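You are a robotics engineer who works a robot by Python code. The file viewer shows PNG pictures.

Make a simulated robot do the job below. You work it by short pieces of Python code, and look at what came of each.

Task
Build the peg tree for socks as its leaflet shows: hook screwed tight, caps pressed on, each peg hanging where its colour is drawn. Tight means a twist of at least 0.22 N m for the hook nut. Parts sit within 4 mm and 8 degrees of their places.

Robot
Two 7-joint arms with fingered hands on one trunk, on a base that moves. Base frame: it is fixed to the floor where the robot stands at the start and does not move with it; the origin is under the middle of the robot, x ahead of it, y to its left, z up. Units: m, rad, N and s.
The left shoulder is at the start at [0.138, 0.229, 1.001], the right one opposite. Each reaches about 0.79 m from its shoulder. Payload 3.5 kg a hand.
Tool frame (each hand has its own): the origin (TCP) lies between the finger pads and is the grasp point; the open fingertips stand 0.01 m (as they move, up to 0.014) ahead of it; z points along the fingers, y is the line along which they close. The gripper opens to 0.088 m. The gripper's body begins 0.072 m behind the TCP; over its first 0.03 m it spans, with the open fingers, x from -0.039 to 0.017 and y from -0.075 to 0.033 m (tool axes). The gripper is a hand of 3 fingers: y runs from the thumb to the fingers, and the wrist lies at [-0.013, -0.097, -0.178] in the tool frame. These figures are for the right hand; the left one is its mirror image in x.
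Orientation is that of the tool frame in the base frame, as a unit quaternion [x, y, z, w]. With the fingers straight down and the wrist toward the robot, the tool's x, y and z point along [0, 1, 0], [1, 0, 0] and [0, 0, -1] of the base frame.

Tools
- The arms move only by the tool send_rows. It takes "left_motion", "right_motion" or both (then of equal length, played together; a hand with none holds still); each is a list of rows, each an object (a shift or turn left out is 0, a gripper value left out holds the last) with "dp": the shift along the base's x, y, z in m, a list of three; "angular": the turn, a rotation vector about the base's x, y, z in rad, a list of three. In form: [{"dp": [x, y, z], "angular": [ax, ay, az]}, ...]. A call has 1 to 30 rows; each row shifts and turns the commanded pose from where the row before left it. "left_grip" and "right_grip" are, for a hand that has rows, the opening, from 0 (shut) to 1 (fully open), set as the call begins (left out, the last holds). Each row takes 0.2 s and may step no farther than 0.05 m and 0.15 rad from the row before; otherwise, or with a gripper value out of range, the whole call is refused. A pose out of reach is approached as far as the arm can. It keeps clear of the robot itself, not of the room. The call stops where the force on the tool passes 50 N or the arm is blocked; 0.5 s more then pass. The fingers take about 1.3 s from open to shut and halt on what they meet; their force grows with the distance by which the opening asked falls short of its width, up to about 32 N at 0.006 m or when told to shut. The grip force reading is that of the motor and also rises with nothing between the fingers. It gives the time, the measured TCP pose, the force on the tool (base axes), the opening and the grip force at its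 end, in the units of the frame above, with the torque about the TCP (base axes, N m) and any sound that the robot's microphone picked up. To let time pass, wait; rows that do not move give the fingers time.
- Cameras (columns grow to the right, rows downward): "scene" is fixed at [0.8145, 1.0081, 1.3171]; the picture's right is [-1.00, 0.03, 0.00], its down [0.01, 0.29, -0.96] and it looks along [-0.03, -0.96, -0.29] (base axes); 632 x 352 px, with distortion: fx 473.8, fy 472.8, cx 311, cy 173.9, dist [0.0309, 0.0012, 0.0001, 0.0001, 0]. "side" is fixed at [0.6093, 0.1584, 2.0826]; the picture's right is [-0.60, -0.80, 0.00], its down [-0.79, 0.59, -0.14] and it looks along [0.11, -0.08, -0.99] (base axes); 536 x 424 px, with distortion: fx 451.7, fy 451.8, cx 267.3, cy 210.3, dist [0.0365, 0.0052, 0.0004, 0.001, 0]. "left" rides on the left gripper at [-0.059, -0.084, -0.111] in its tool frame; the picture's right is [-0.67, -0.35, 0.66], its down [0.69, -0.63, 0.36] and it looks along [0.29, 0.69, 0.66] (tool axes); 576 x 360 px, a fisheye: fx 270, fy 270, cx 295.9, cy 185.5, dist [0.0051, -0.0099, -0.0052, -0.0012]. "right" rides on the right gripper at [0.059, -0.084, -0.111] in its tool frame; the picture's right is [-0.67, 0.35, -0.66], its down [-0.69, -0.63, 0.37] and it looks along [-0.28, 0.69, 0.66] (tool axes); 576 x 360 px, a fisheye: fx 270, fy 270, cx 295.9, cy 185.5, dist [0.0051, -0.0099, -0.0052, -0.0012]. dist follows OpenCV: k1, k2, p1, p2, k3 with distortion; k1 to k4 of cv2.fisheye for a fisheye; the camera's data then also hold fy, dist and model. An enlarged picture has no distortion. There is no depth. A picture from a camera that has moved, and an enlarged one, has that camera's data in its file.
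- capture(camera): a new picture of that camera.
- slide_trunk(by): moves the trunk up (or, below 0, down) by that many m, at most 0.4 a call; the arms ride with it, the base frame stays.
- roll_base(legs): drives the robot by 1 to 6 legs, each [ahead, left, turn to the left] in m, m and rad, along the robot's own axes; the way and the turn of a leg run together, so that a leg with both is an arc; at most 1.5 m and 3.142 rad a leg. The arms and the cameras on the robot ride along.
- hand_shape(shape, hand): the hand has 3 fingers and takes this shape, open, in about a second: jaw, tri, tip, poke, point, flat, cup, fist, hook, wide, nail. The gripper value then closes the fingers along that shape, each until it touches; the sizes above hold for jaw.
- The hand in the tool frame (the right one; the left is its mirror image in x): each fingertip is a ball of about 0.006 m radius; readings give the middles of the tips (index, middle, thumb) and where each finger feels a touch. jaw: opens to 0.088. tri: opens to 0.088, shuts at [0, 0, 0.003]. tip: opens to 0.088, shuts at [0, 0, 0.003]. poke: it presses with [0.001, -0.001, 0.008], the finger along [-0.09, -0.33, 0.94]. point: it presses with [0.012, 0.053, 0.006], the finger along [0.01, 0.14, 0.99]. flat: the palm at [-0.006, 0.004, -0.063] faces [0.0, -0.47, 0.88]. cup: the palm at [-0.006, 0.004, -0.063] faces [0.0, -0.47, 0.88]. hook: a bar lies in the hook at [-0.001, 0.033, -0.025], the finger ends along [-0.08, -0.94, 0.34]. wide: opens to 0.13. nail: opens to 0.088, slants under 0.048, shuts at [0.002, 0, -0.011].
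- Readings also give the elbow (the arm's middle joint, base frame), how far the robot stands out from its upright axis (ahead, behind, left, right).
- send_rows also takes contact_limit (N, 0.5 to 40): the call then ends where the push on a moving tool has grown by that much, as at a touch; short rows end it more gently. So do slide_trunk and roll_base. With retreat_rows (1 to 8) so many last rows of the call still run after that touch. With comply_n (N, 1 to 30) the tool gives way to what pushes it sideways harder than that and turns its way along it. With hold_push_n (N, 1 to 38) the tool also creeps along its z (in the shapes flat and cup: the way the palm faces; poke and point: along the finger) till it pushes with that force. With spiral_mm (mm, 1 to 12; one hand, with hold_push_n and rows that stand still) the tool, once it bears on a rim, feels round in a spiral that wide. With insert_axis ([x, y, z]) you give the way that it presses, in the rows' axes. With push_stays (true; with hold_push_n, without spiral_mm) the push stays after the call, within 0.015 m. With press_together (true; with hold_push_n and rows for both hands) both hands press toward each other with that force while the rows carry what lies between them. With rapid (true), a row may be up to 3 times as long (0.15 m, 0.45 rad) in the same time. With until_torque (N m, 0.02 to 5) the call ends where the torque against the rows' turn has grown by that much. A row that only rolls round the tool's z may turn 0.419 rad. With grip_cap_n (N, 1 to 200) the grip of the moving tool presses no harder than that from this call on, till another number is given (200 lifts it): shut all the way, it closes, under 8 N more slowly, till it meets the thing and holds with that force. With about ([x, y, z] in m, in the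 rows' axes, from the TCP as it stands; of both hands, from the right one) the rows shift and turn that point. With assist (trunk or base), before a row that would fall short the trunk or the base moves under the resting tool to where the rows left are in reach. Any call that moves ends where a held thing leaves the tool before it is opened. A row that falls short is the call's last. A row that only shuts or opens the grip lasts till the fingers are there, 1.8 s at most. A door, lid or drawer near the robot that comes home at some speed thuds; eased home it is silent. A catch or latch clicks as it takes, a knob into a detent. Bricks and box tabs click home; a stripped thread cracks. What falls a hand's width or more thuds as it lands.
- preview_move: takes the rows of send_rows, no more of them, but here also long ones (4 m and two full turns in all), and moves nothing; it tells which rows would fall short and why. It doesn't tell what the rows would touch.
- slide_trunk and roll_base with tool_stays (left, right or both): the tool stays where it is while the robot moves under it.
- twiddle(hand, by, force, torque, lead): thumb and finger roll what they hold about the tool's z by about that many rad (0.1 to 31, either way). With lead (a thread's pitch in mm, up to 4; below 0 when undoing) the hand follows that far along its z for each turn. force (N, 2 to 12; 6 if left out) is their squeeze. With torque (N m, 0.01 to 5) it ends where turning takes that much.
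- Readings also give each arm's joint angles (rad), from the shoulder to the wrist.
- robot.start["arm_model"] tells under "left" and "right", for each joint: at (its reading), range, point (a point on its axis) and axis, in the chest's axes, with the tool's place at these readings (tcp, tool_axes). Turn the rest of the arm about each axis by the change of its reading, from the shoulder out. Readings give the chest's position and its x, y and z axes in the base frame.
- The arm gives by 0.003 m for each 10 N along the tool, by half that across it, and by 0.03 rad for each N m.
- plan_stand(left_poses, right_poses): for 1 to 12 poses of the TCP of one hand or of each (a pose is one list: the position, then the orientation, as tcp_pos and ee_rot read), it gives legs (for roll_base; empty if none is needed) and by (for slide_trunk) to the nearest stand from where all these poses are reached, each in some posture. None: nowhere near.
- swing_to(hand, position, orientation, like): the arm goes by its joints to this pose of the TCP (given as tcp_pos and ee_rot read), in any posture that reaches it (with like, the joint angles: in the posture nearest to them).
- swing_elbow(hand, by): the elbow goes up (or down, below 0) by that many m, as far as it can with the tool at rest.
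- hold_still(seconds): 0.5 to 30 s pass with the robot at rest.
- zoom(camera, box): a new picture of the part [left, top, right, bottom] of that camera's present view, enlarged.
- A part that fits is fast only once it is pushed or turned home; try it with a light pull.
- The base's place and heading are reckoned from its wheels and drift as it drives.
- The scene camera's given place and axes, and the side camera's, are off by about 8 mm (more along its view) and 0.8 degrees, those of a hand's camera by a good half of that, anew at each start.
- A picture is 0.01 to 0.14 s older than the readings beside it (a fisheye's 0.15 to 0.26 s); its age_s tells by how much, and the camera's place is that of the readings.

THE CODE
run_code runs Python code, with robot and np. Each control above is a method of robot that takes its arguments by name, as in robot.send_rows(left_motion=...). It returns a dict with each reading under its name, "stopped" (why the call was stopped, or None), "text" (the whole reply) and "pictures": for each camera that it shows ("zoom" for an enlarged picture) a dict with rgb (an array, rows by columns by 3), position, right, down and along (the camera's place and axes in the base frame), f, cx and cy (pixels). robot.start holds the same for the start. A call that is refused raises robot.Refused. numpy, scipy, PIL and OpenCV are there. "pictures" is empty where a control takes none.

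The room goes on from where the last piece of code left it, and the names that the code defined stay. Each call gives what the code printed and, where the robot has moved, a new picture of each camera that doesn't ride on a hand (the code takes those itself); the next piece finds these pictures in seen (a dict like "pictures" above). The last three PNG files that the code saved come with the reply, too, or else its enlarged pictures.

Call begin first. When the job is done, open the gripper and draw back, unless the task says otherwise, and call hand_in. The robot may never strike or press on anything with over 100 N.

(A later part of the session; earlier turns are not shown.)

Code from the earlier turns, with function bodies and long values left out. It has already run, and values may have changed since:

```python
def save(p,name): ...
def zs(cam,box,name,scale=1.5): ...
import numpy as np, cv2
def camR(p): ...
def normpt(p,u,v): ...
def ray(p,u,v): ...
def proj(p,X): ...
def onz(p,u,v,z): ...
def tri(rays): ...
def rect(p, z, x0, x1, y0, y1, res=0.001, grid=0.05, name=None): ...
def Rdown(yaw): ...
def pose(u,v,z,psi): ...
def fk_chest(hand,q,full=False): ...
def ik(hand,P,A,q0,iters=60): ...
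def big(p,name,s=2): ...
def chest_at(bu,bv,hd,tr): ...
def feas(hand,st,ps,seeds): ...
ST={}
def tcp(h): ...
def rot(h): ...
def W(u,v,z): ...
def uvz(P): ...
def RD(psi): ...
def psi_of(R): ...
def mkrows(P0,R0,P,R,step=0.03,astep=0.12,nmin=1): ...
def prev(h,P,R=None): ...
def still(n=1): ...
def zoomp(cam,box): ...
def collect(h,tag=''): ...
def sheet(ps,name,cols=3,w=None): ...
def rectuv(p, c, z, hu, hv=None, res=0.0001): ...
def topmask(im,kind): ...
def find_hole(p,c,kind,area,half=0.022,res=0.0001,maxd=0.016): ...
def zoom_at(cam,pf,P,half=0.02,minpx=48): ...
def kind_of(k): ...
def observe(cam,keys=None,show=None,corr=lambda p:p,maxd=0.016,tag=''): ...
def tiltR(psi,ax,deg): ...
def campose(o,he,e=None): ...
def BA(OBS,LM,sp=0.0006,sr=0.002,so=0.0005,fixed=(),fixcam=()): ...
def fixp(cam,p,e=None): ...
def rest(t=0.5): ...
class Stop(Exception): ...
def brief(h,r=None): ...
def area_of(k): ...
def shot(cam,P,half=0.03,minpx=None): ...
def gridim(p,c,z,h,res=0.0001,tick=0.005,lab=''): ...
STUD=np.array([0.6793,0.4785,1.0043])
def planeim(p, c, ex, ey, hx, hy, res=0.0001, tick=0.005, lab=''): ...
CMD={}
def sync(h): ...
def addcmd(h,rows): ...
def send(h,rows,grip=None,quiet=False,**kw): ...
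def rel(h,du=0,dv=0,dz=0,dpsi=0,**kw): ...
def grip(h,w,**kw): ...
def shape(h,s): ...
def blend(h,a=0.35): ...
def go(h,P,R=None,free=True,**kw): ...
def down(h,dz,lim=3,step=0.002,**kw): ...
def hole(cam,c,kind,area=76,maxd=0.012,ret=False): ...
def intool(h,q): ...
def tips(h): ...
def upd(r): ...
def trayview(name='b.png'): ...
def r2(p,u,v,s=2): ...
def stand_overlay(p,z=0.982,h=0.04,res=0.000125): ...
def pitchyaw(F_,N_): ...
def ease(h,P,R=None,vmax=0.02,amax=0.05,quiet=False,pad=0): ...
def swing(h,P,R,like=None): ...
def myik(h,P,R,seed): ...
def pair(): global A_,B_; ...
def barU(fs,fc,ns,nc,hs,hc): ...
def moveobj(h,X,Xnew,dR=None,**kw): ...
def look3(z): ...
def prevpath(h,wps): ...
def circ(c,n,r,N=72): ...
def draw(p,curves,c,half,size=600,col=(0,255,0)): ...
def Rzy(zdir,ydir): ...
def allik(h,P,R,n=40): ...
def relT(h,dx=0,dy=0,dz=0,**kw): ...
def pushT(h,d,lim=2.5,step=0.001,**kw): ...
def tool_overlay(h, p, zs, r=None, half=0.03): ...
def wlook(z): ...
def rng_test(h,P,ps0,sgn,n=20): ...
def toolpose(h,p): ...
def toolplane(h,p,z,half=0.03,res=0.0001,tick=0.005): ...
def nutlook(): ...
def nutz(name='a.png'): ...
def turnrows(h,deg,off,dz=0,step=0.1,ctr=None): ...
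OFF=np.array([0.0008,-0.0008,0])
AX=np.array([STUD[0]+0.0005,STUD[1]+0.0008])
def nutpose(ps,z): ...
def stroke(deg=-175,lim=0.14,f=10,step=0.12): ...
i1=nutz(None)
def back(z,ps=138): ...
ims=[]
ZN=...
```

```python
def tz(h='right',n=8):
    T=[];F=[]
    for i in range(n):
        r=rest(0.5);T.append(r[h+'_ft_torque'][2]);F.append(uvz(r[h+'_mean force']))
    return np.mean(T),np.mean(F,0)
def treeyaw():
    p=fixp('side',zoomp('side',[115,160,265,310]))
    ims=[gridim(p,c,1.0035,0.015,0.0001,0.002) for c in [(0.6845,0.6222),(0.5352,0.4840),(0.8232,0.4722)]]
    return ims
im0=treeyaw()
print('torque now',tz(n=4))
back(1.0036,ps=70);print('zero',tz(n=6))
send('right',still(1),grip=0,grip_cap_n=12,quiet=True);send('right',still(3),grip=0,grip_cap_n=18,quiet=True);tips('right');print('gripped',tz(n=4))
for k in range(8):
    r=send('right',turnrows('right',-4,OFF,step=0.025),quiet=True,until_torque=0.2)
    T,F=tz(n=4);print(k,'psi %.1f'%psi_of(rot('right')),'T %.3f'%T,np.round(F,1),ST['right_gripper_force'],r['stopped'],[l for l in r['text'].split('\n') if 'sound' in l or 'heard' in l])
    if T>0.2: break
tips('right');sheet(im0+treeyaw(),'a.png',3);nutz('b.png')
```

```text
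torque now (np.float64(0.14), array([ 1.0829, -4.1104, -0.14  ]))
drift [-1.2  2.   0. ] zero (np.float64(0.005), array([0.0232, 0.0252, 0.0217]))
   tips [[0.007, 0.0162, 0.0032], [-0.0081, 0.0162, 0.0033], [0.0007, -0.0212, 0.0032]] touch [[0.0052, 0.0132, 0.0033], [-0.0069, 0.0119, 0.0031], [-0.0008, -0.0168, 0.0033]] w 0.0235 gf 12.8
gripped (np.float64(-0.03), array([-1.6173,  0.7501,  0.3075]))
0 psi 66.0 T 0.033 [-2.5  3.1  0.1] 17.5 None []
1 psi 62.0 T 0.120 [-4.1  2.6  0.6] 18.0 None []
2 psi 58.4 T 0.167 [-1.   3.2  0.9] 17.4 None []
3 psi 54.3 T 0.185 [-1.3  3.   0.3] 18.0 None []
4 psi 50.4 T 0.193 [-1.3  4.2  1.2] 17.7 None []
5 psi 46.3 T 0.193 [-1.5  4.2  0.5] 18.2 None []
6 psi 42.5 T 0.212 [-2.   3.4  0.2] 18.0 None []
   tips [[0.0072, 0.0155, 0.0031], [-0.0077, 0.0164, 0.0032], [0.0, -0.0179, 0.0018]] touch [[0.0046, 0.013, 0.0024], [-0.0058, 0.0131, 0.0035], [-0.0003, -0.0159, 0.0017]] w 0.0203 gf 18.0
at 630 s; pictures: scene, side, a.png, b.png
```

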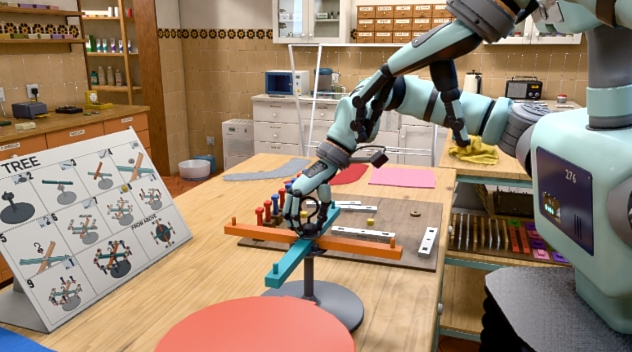

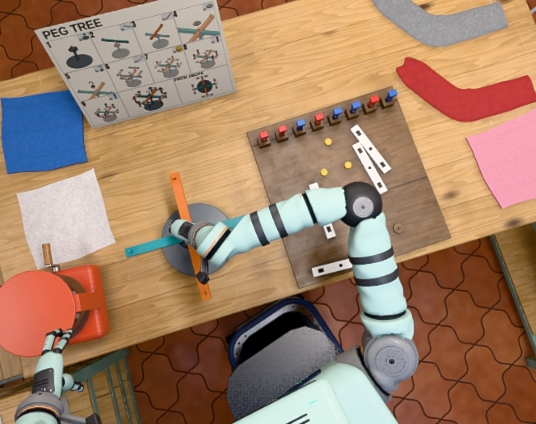

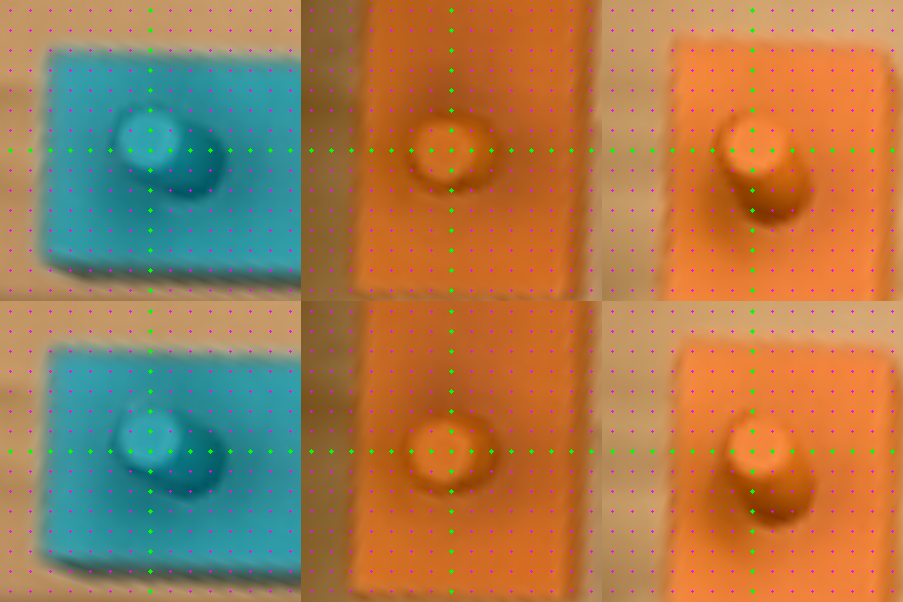

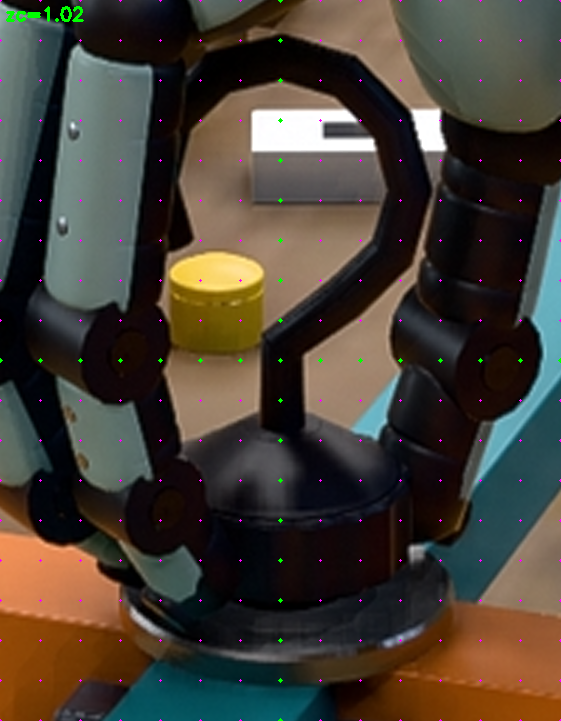

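```python
def hookimg():
    c=np.array([STUD[0],STUD[1],1.03]);pz=shot('right',W(*c),0.04);pL=shot('left',W(*c),0.04)
    return [draw(pL,[],c,0.04,400),gridim(pz,c[:2],1.0055,0.025,0.000125)]
ims=hookimg()
for k in range(10):
    r=send('right',turnrows('right',-5,OFF,step=0.03),quiet=True,until_torque=0.2)
    T,F=tz(n=4);print(k,'psi %.1f'%psi_of(rot('right')),'T %.3f'%T,np.round(F,1),ST['right_gripper_force'],r['stopped'],[l for l in r['text'].split('\n') if 'sound' in l or 'heard' in l])
    if k==3: ims+=hookimg()
    if T>0.31: break
ims+=hookimg();tips('right');sheet(ims,'a.png',2);sheet(im0+treeyaw(),'b.png',3)
```

```text
0 psi 37.7 T 0.232 [-1.8  4.8  0.7] 17.9 None []
1 psi 32.7 T 0.253 [-2.   5.2  0.6] 18.0 None []
2 psi 27.6 T 0.247 [-1.3  4.4  0.5] 17.9 None []
3 psi 22.7 T 0.275 [-1.7  5.6  0.4] 18.3 None []
4 psi 17.5 T 0.290 [0.2 6.9 0.1] 18.2 None []
5 psi 12.5 T 0.315 [-1.9  5.5  0.1] 18.2 None []
   tips [[0.0073, 0.0145, 0.0024], [-0.0073, 0.0174, 0.0036], [-0.0001, -0.0192, 0.0017]] touch [[0.0072, 0.0125, 0.0031], [-0.007, 0.0138, 0.0036], [0.0001, -0.016, 0.0021]] w 0.0204 gf 18.2
at 648 s; pictures: scene, side, a.png, b.png
```

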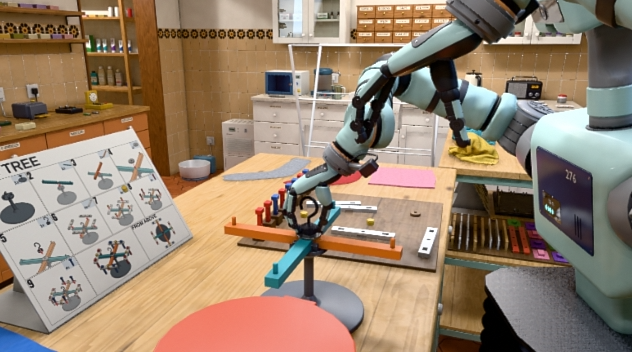

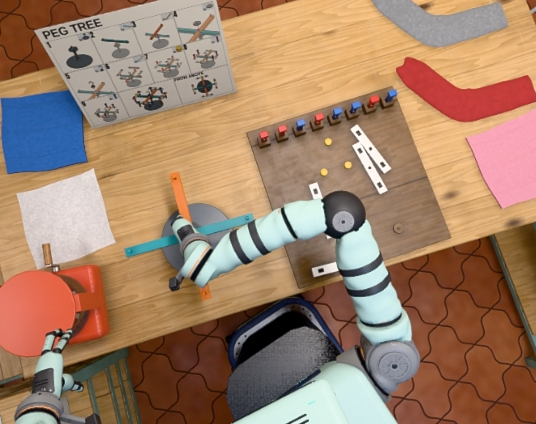

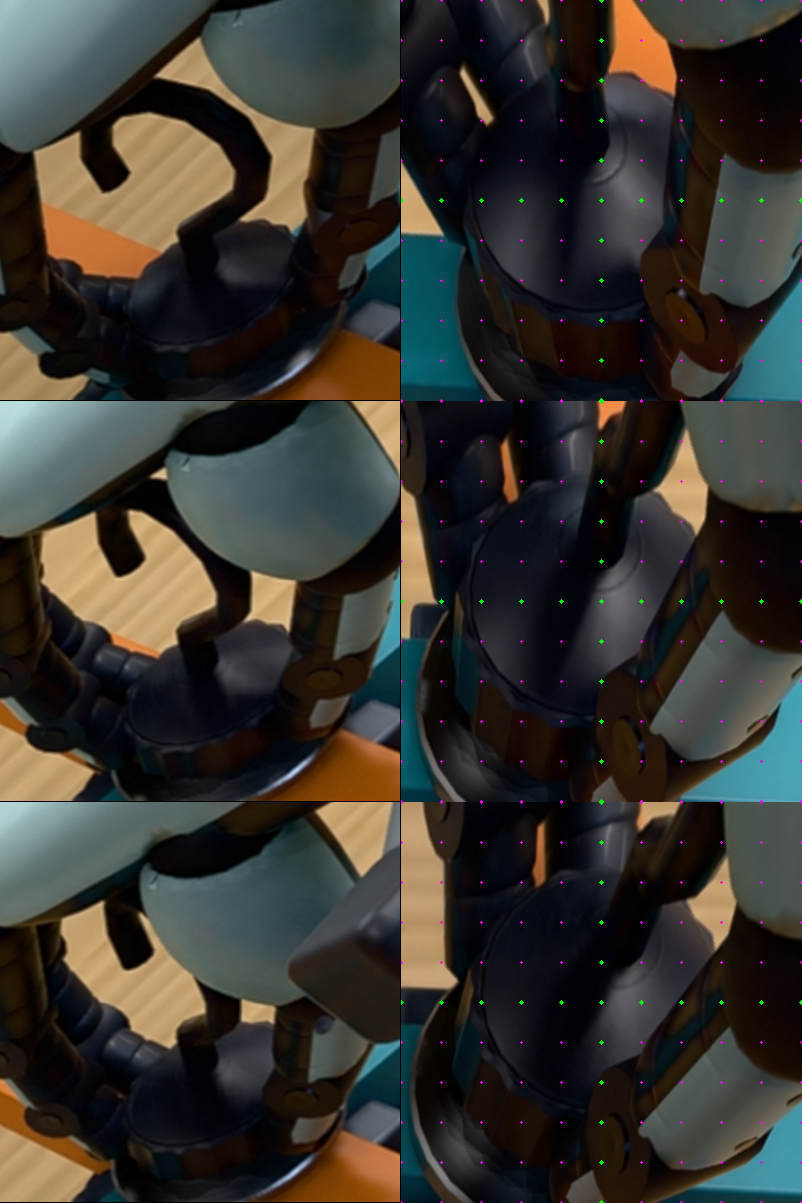

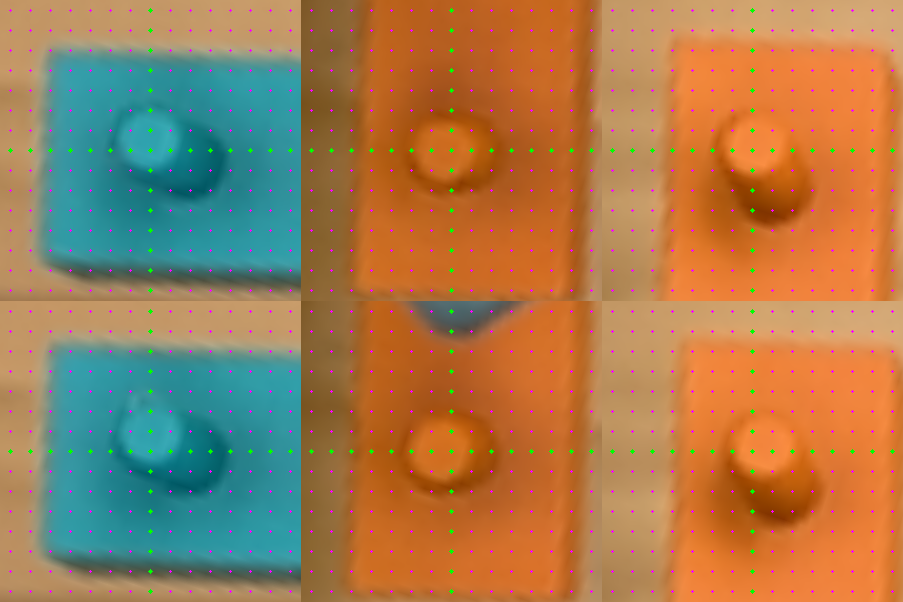

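```python
r=send('right',turnrows('right',-4,OFF,step=0.03),quiet=True,until_torque=0.2)
T,F=tz(n=6);print('T %.3f'%T,F,r['stopped'])
send('right',still(3),grip=0,grip_cap_n=8,quiet=True)
grip('right',0.036,quiet=True);grip('right',0.056,quiet=True);rest();sync('right')
print('zero',tz(n=4))
send('right',[{'dp':[0,0,0.004]}]*22,contact_limit=3)
go('right',W(0.68,0.25,1.14),RD(30));rest()
pair();nutz()
```

```text
T 0.297 [-1.2319  5.7367  0.1783] None
zero (np.float64(0.0075), array([ 0.0104,  0.0324, -0.01  ]))
right uvz [0.6823 0.4799 1.0925] psi 8.07 tilt 0.00 F [ 0.   0.9 -0.5] T [-0.01  0.02  0.02] w 0.0554 gf 0.1 stop: None
right uvz [0.6801 0.2491 1.1396] psi 29.26 tilt 0.16 F [ 0.  -0.1 -0.1] T [-0.   -0.02  0.03] w 0.0554 gf 0.0 stop: None
at 665 s; pictures: scene, side, b.png, c.png, a.png
```

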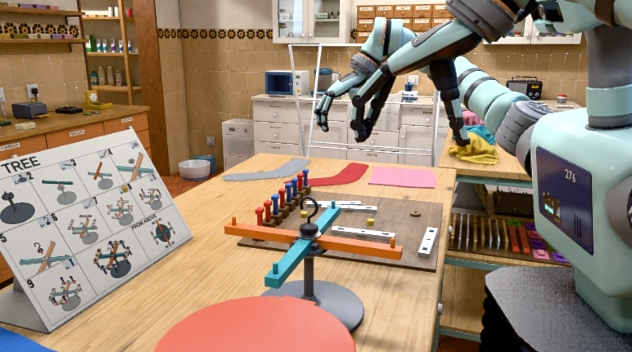

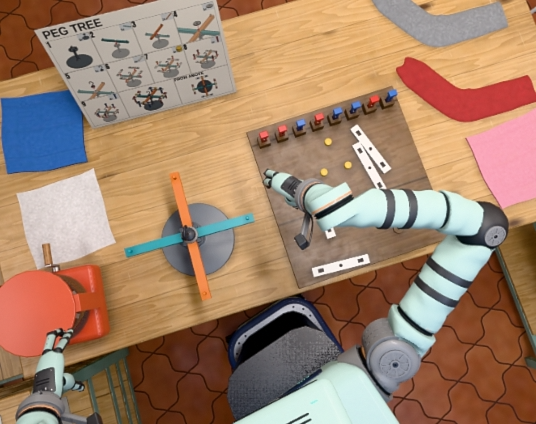

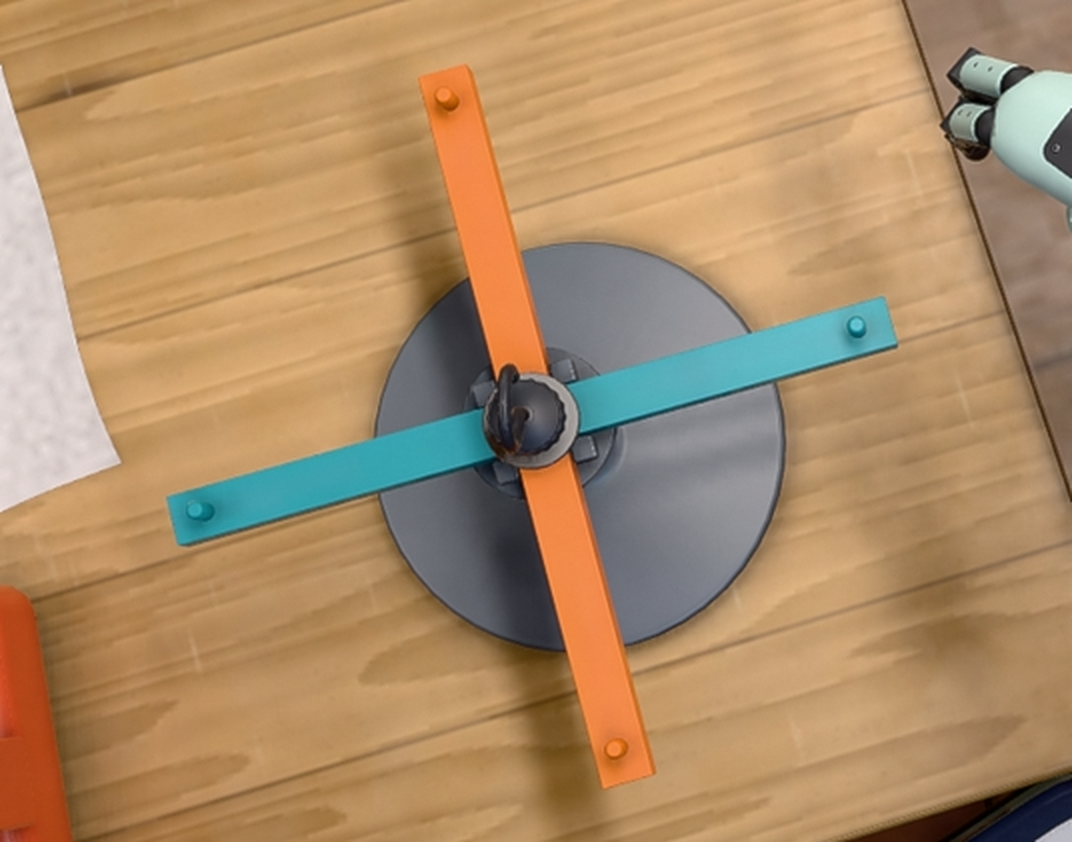

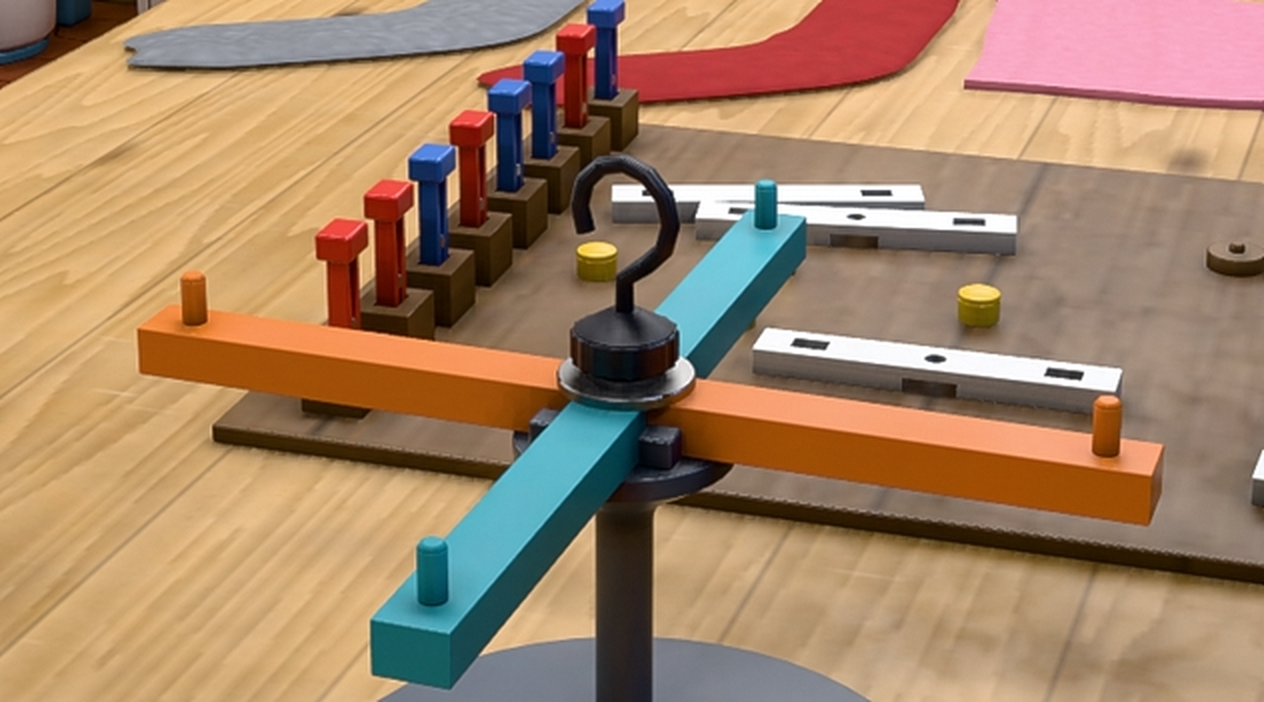

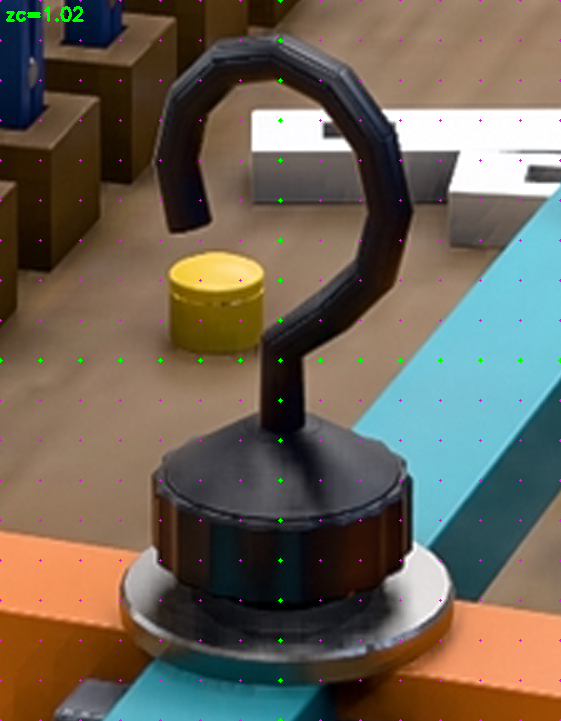

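```python
go('right',W(0.66,-0.18,1.12),RD(30));rest()
PINS={'TL':np.array([0.6863,0.6222,1.0035]),'TR':np.array([0.6727,0.3340,1.0035]),'ON':np.array([0.5352,0.4848,1.0035]),'OF':np.array([0.8235,0.4708,1.0035])}
ims=[];ims2=[]
for k,c in PINS.items():
    ims.append(gridim(shot('side',W(*c)),c[:2],c[2],0.01,0.00005,0.002,k));ims2.append(planeim(shot('scene',W(*c)),c,(-1,0,0),(0,0,1),0.01,0.01,0.00005,0.002,k))
sheet(ims+ims2,'a.png',4)
CB={}
for k,c,a in [('w3',(0.6453,0.1328),-0.3),('w4',(0.4892,0.1359),85.5),('w2',(0.7155,-0.0305),9),('w1',(0.7655,-0.0515),17)]:
    d=np.array([np.cos(np.radians(a)),np.sin(np.radians(a)),0]);c=np.r_[c,0.8612]
    try:
        A=hole('side',c+0.055*d,'white',178);B=hole('side',c-0.055*d,'white',178)
        CB[k]=((A+B)/2,np.degrees(np.arctan2((A-B)[1],(A-B)[0])));print(k,CB[k])
    except Stop as e: print(k,e)
pC=shot('scene',W(*CB['w3'][0]));planeim(pC,CB['w3'][0]+[0,0.012,0],(-1,0,0),(0,0,1),0.025,0.015,0.00005,0.002).save('b.png')
```

```text
right uvz [ 0.6602 -0.1804  1.1184] psi 29.50 tilt 0.51 F [-0.  -0.9  0.3] T [-0.01  0.01 -0.01] w 0.0554 gf 0.1 stop: None
w3 (array([0.6453, 0.1328, 0.8612]), np.float64(-0.25558542440418724))
w4 (array([0.4892, 0.1359, 0.8612]), np.float64(85.55051633013217))
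w2 (array([ 0.7151, -0.031 ,  0.8612]), np.float64(9.164078917118182))
w1 (array([ 0.765 , -0.0517,  0.8612]), np.float64(17.011180326302917))
at 669 s; pictures: scene, side, a.png, b.png
```

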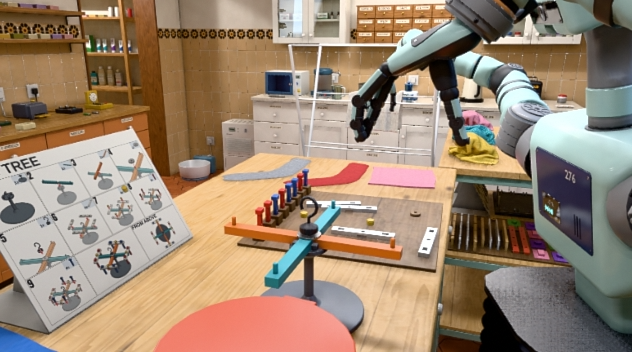

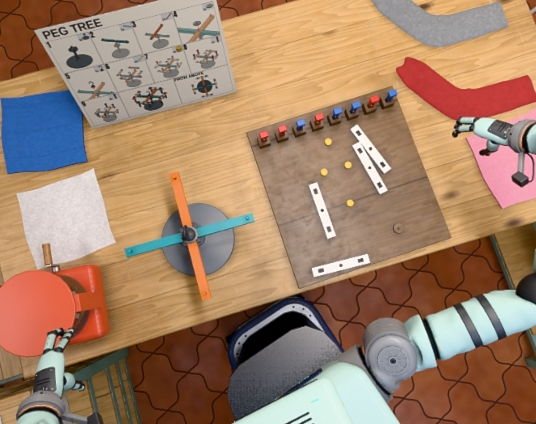

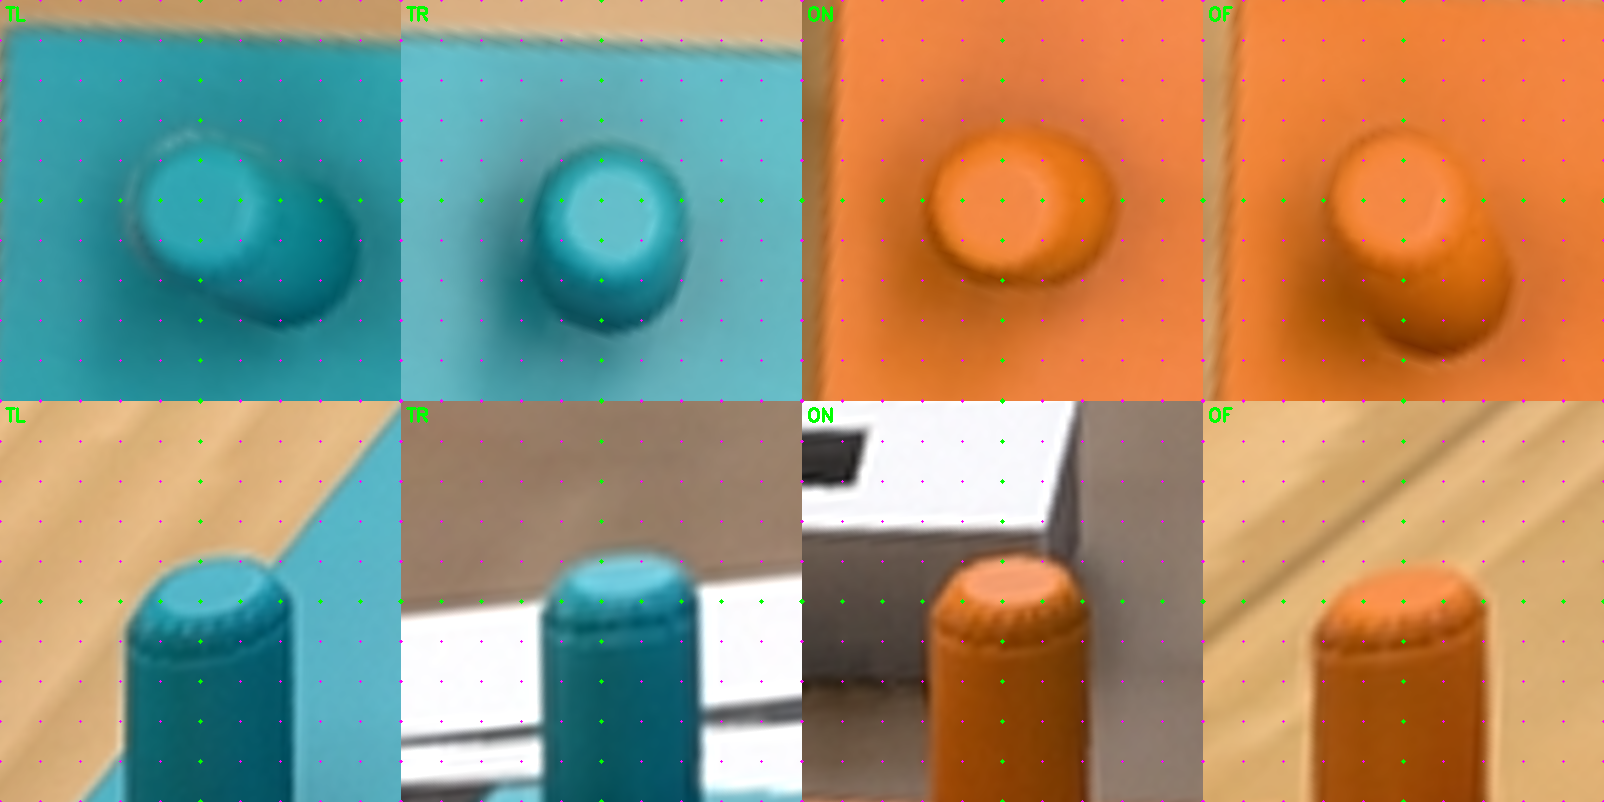

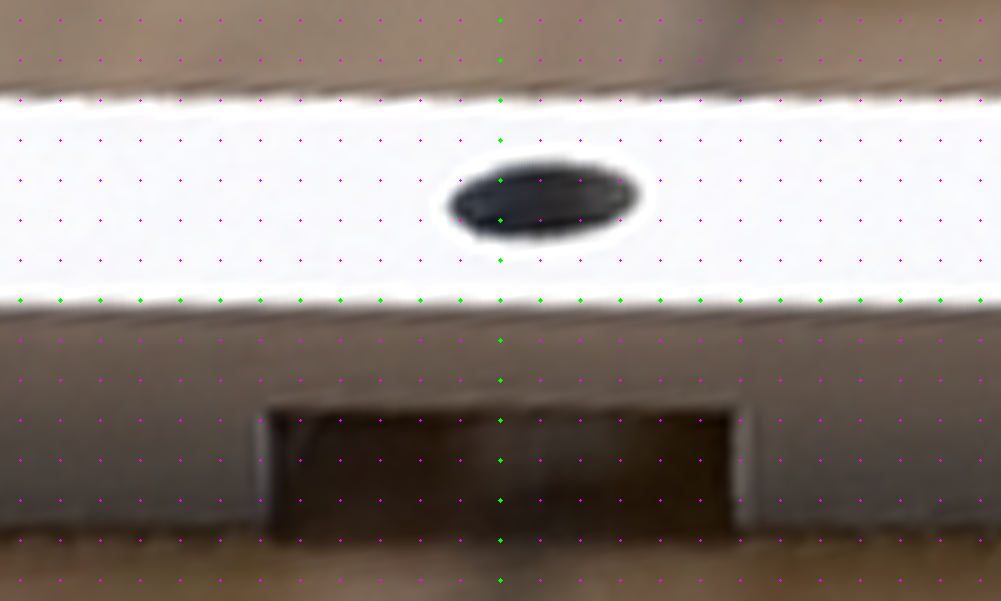

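```python
PINS['TL']+=[-0.0003,0.0001,0.0005];PINS['TR']+=[-0.0008,-0.0004,0.0005];PINS['ON']+=[-0.0002,0,0.0005];PINS['OF']+=[0.0001,0,0.0005]
TYAW=-2.8
def hole_tool(h,c,area=76):
    q,A,p=hole(h,c,'white',area,ret=True);P,R=toolpose(h,p);return R.inv().apply(W(*q)-P),q
def pick_cross(c,psi,off=0.026,h='right',w=0.042,feat=None,area=76):
    R=RD(psi);T=W(c[0],c[1],0)-R.apply([off,0,0])
    go(h,T+W(0,0,0.96),R,grip=w/0.088,quiet=True);go(h,T+W(0,0,0.883),R,step=0.02,quiet=True);rest()
    t,q=hole_tool(h,c,area);print('hole in tool',t)
    if np.hypot(t[0]-off,t[1])>0.006: raise Stop('moved')
    relT(h,dx=t[0]-off,dy=t[1],dz=0.008,quiet=True,step=0.005)
    r=down(h,uvz(CMD[h][0])[2]-0.857,2.0,0.001,quiet=True);rest();brief(h)
    if uvz(tcp(h))[2]>0.8625: raise Stop('early contact')
    rel(h,dz=0.0012,quiet=True,pad=2)
    t,q=hole_tool(h,c,area);print('hole in tool',t)
    if abs(t[1])>0.0012: relT(h,dy=t[1],quiet=True,pad=2)
    send(h,still(1),grip=0,grip_cap_n=7,quiet=True);rest();send(h,still(2),grip=0,grip_cap_n=9,quiet=True);tips(h)
go('right',W(0.68,0.10,1.05),RD(70),quiet=True)
pick_cross(CB['w3'][0],CB['w3'][1]+90)
ease('right',CMD['right'][0]+W(0,0,0.03),vmax=0.005);rest();tips('right')
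big(fixp('right',robot.capture(camera='right')['pictures']['right']),'a.png')
```

```text
hole in tool [ 0.0264 -0.0007  0.0238]
right uvz [0.6716 0.132  0.859 ] psi 89.54 tilt 0.26 F [-0.8  0.1  0.2] T [-0.02  0.03  0.  ] w 0.0415 gf 0.0 stop: None
Traceback (most recent call last):
  File "code107", line 18, in <module>
    pick_cross(CB['w3'][0],CB['w3'][1]+90)
    ~~~~~~~~~~^^^^^^^^^^^^^^^^^^^^^^^^^^^^
  File "code107", line 14, in pick_cross
    t,q=hole_tool(h,c,area);print('hole in tool',t)
        ~~~~~~~~~^^^^^^^^^^
  File "code107", line 4, in hole_tool
    q,A,p=hole(h,c,'white',area,ret=True);P,R=toolpose(h,p);return R.inv().apply(W(*q)-P),q
          ~~~~^^^^^^^^^^^^^^^^^^^^^^^^^^^
  File "code31", line 5, in hole
    Image.fromarray(im).save('fail.png');raise Stop('hole not found')
                                         ^^^^^^^^^^^^^^^^^^^^^^^^^^^^
Stop: hole not found
at 681 s; pictures: scene, side, fail.png
```

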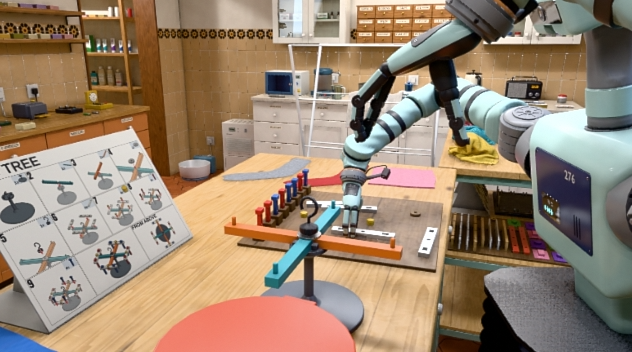

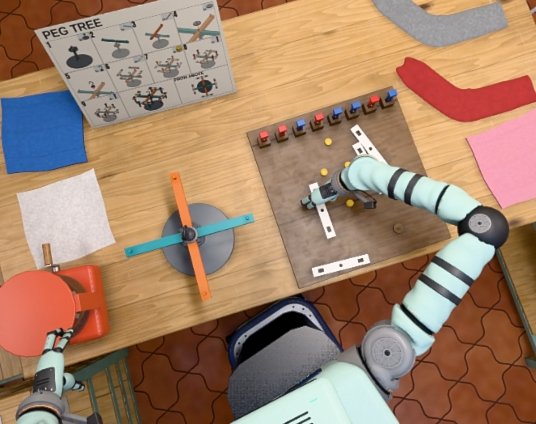

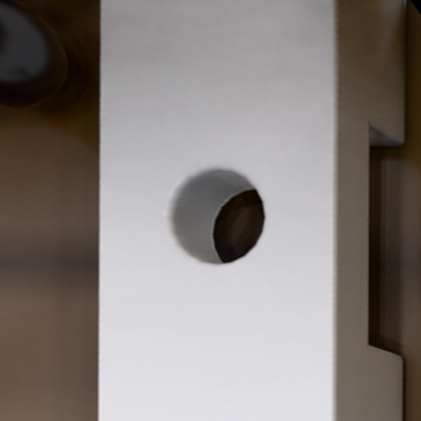

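```python
import inspect
print(uvz(tcp('right')), psi_of(rot('right')) if True else '')
print(ST.keys())
```

```text
[0.6717 0.1339 0.8599] 89.54456966380364
dict_keys(['stopped', 'text', 'clock', 'left_tcp_pos', 'left_ee_rot', 'left_force', 'left_ft_torque', 'left_grip_width', 'left_gripper_force', 'left_shape', 'left_fingertips', 'left_joint angles', 'left_elbow', 'right_tcp_pos', 'right_ee_rot', 'right_force', 'right_ft_torque', 'right_grip_width', 'right_gripper_force', 'right_shape', 'right_fingertips', 'right_joint angles', 'right_elbow', 'trunk travel left (down, up)', 'robot x, y, heading', 'stands out', 'chest position', 'chest axes', "right joints allow a turn about the tool's z of", 'right hand out of reach, approached as far as the arm can', "left joints allow a turn about the tool's z of", 'stopped in row 3 (right hand)', 'stopped in row 10 (right hand)', 'stopped in row 6 (right hand)', 'stopped in row 8 (right hand)', 'stopped in row 4 (right hand)', 'stopped in row 17 (right hand)', 'stopped in row 18 (right hand)', 'stopped in row 11 (right hand)', 'stopped in row 7 (right hand)', 'stopped in row 19 (right hand)', 'left_mean force', 'right_mean force'])
at 681 s; pictures: none, as the robot has not moved
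```

```python
p=fixp('right',robot.capture(camera='right')['pictures']['right']);big(p,'a.png')
pz=shot('right',tcp('right')+rot('right').apply([0.015,0,0]),0.05)
toolplane('right',pz,-0.0012,half=0.045).save('b.png')
trayview('c.png')
tips('right')
```

```text
tips [[0.0069, 0.0264, 0.0033], [-0.0086, 0.0272, 0.0033], [0.0002, -0.0277, 0.0019]] touch None w 0.0415 gf 0.1
at 681 s; pictures: a.png, b.png, c.png
```

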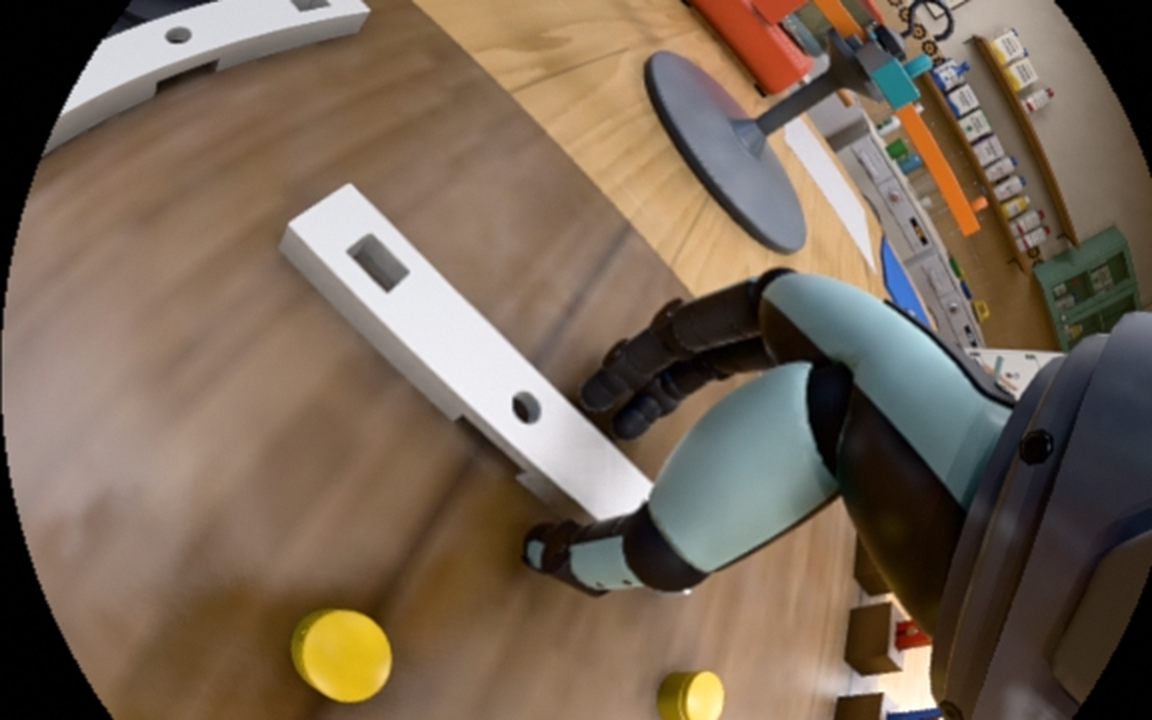

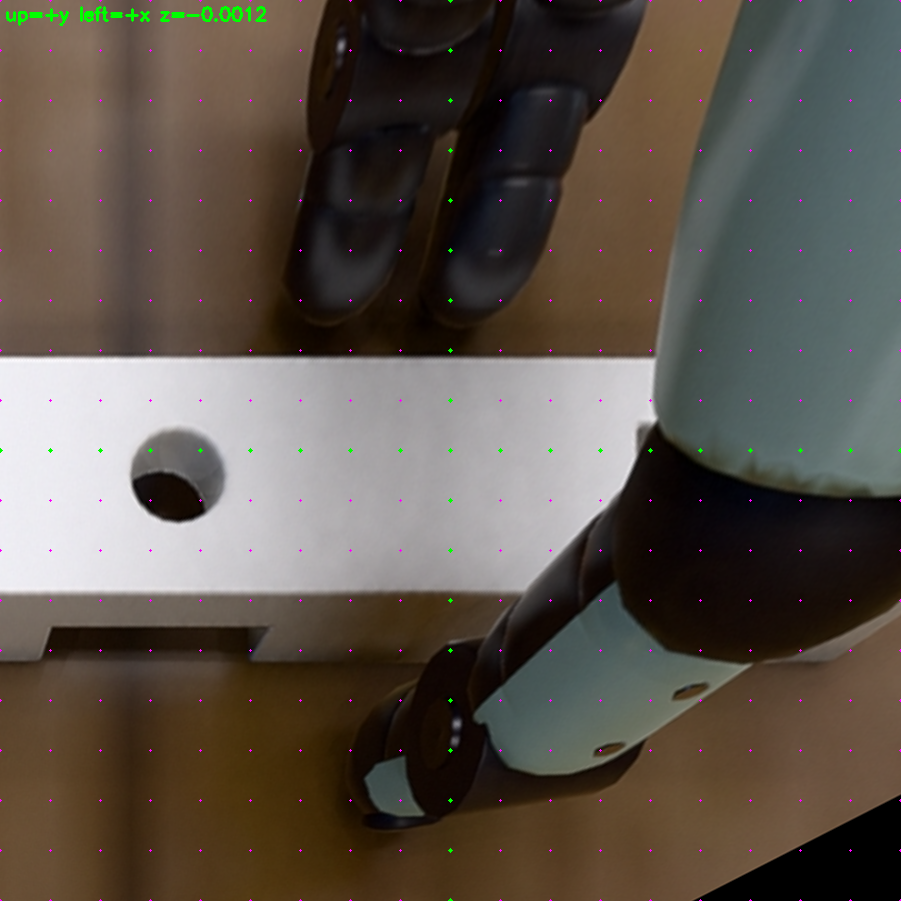

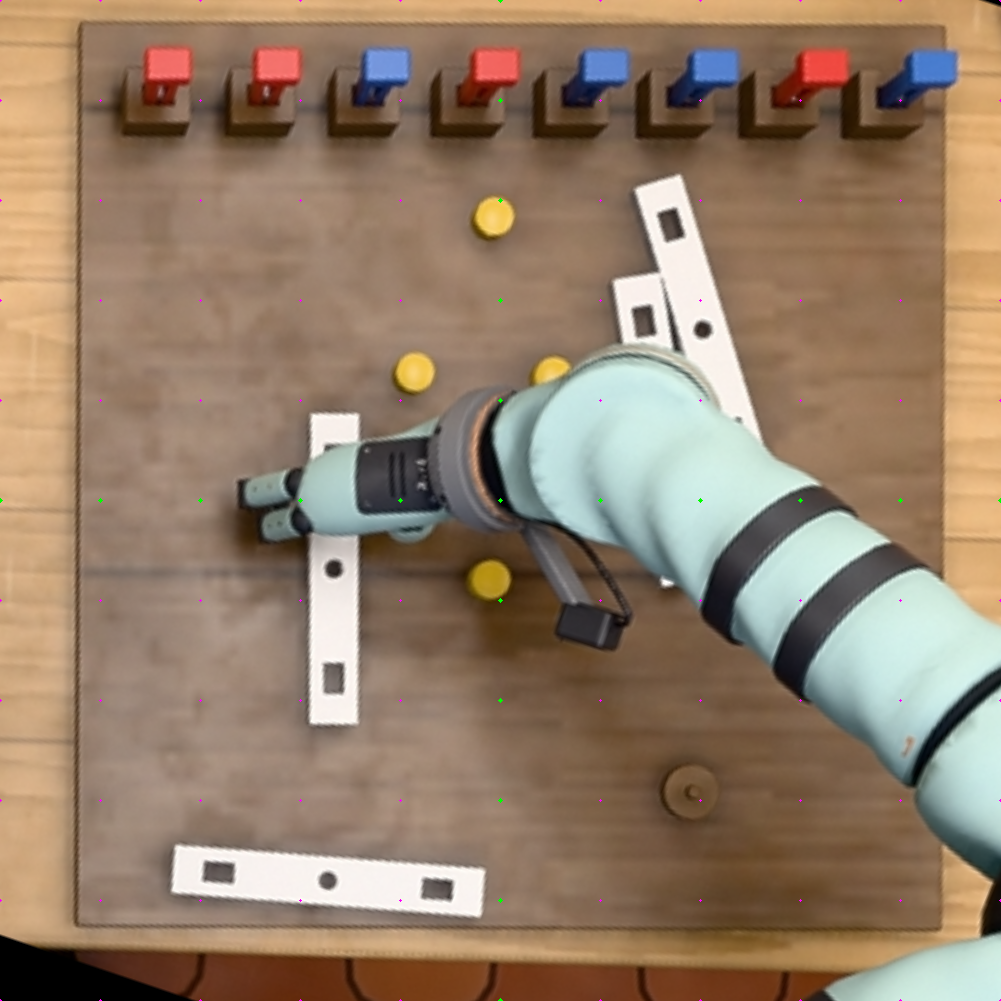

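```python
h='right'
relT(h,dy=-0.0012,quiet=True,pad=2)
send(h,still(1),grip=0,grip_cap_n=7,quiet=True);rest();send(h,still(2),grip=0,grip_cap_n=9,quiet=True);tips(h);brief(h)
P,R=CMD[h];ease(h,P+W(0,0,0.03),R,vmax=0.008);rest();tips(h);brief(h)
p=fixp('right',robot.capture(camera='right')['pictures']['right']);big(p,'a.png')
pz=shot('right',tcp('right')+rot('right').apply([0.035,0,0]),0.07)
toolplane('right',pz,-0.001,half=0.11,res=0.0002).save('b.png')
big(shot('scene',tcp(h)+rot(h).apply([0.026,0,0]),0.1),'c.png')
```

```text
tips [[0.0071, 0.0133, 0.0043], [-0.0066, 0.0139, 0.0029], [0.0003, -0.0177, 0.0013]] touch [[0.0068, 0.0102, 0.0042], [-0.0072, 0.0098, 0.003], [0.0001, -0.0143, 0.0021]] w 0.0181 gf 9.7
right uvz [0.671  0.1322 0.8609] psi 89.54 tilt 0.26 F [-1.6 -0.3  0.3] T [0.03 0.03 0.03] w 0.0181 gf 9.7 stop: None
right uvz [0.6719 0.133  0.8911] psi 89.54 tilt 0.36 F [ 0.5 -0.2 -0.4] T [ 0.03 -0.01 -0.01] w 0.0178 gf 8.7 stop: None
   >> right_touch: [[0.0067, 0.0103, 0.0038], [-0.0068, 0.0114, 0.0022], [0.0006, -0.0133, 0.0017]]
   tips [[0.0071, 0.0133, 0.0043], [-0.0066, 0.0139, 0.0029], [0.0003, -0.0177, 0.0013]] touch [[0.0073, 0.0097, 0.0042], [-0.0066, 0.0101, 0.0026], [0.0002, -0.0139, 0.0016]] w 0.0178 gf 9.4
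right uvz [0.672  0.1329 0.891 ] psi 89.54 tilt 0.26 F [-0.4 -0.3 -0.1] T [-0.01 -0.   -0.01] w 0.0178 gf 9.4 stop: None
at 686 s; pictures: scene, side, a.png, b.png, c.png
```

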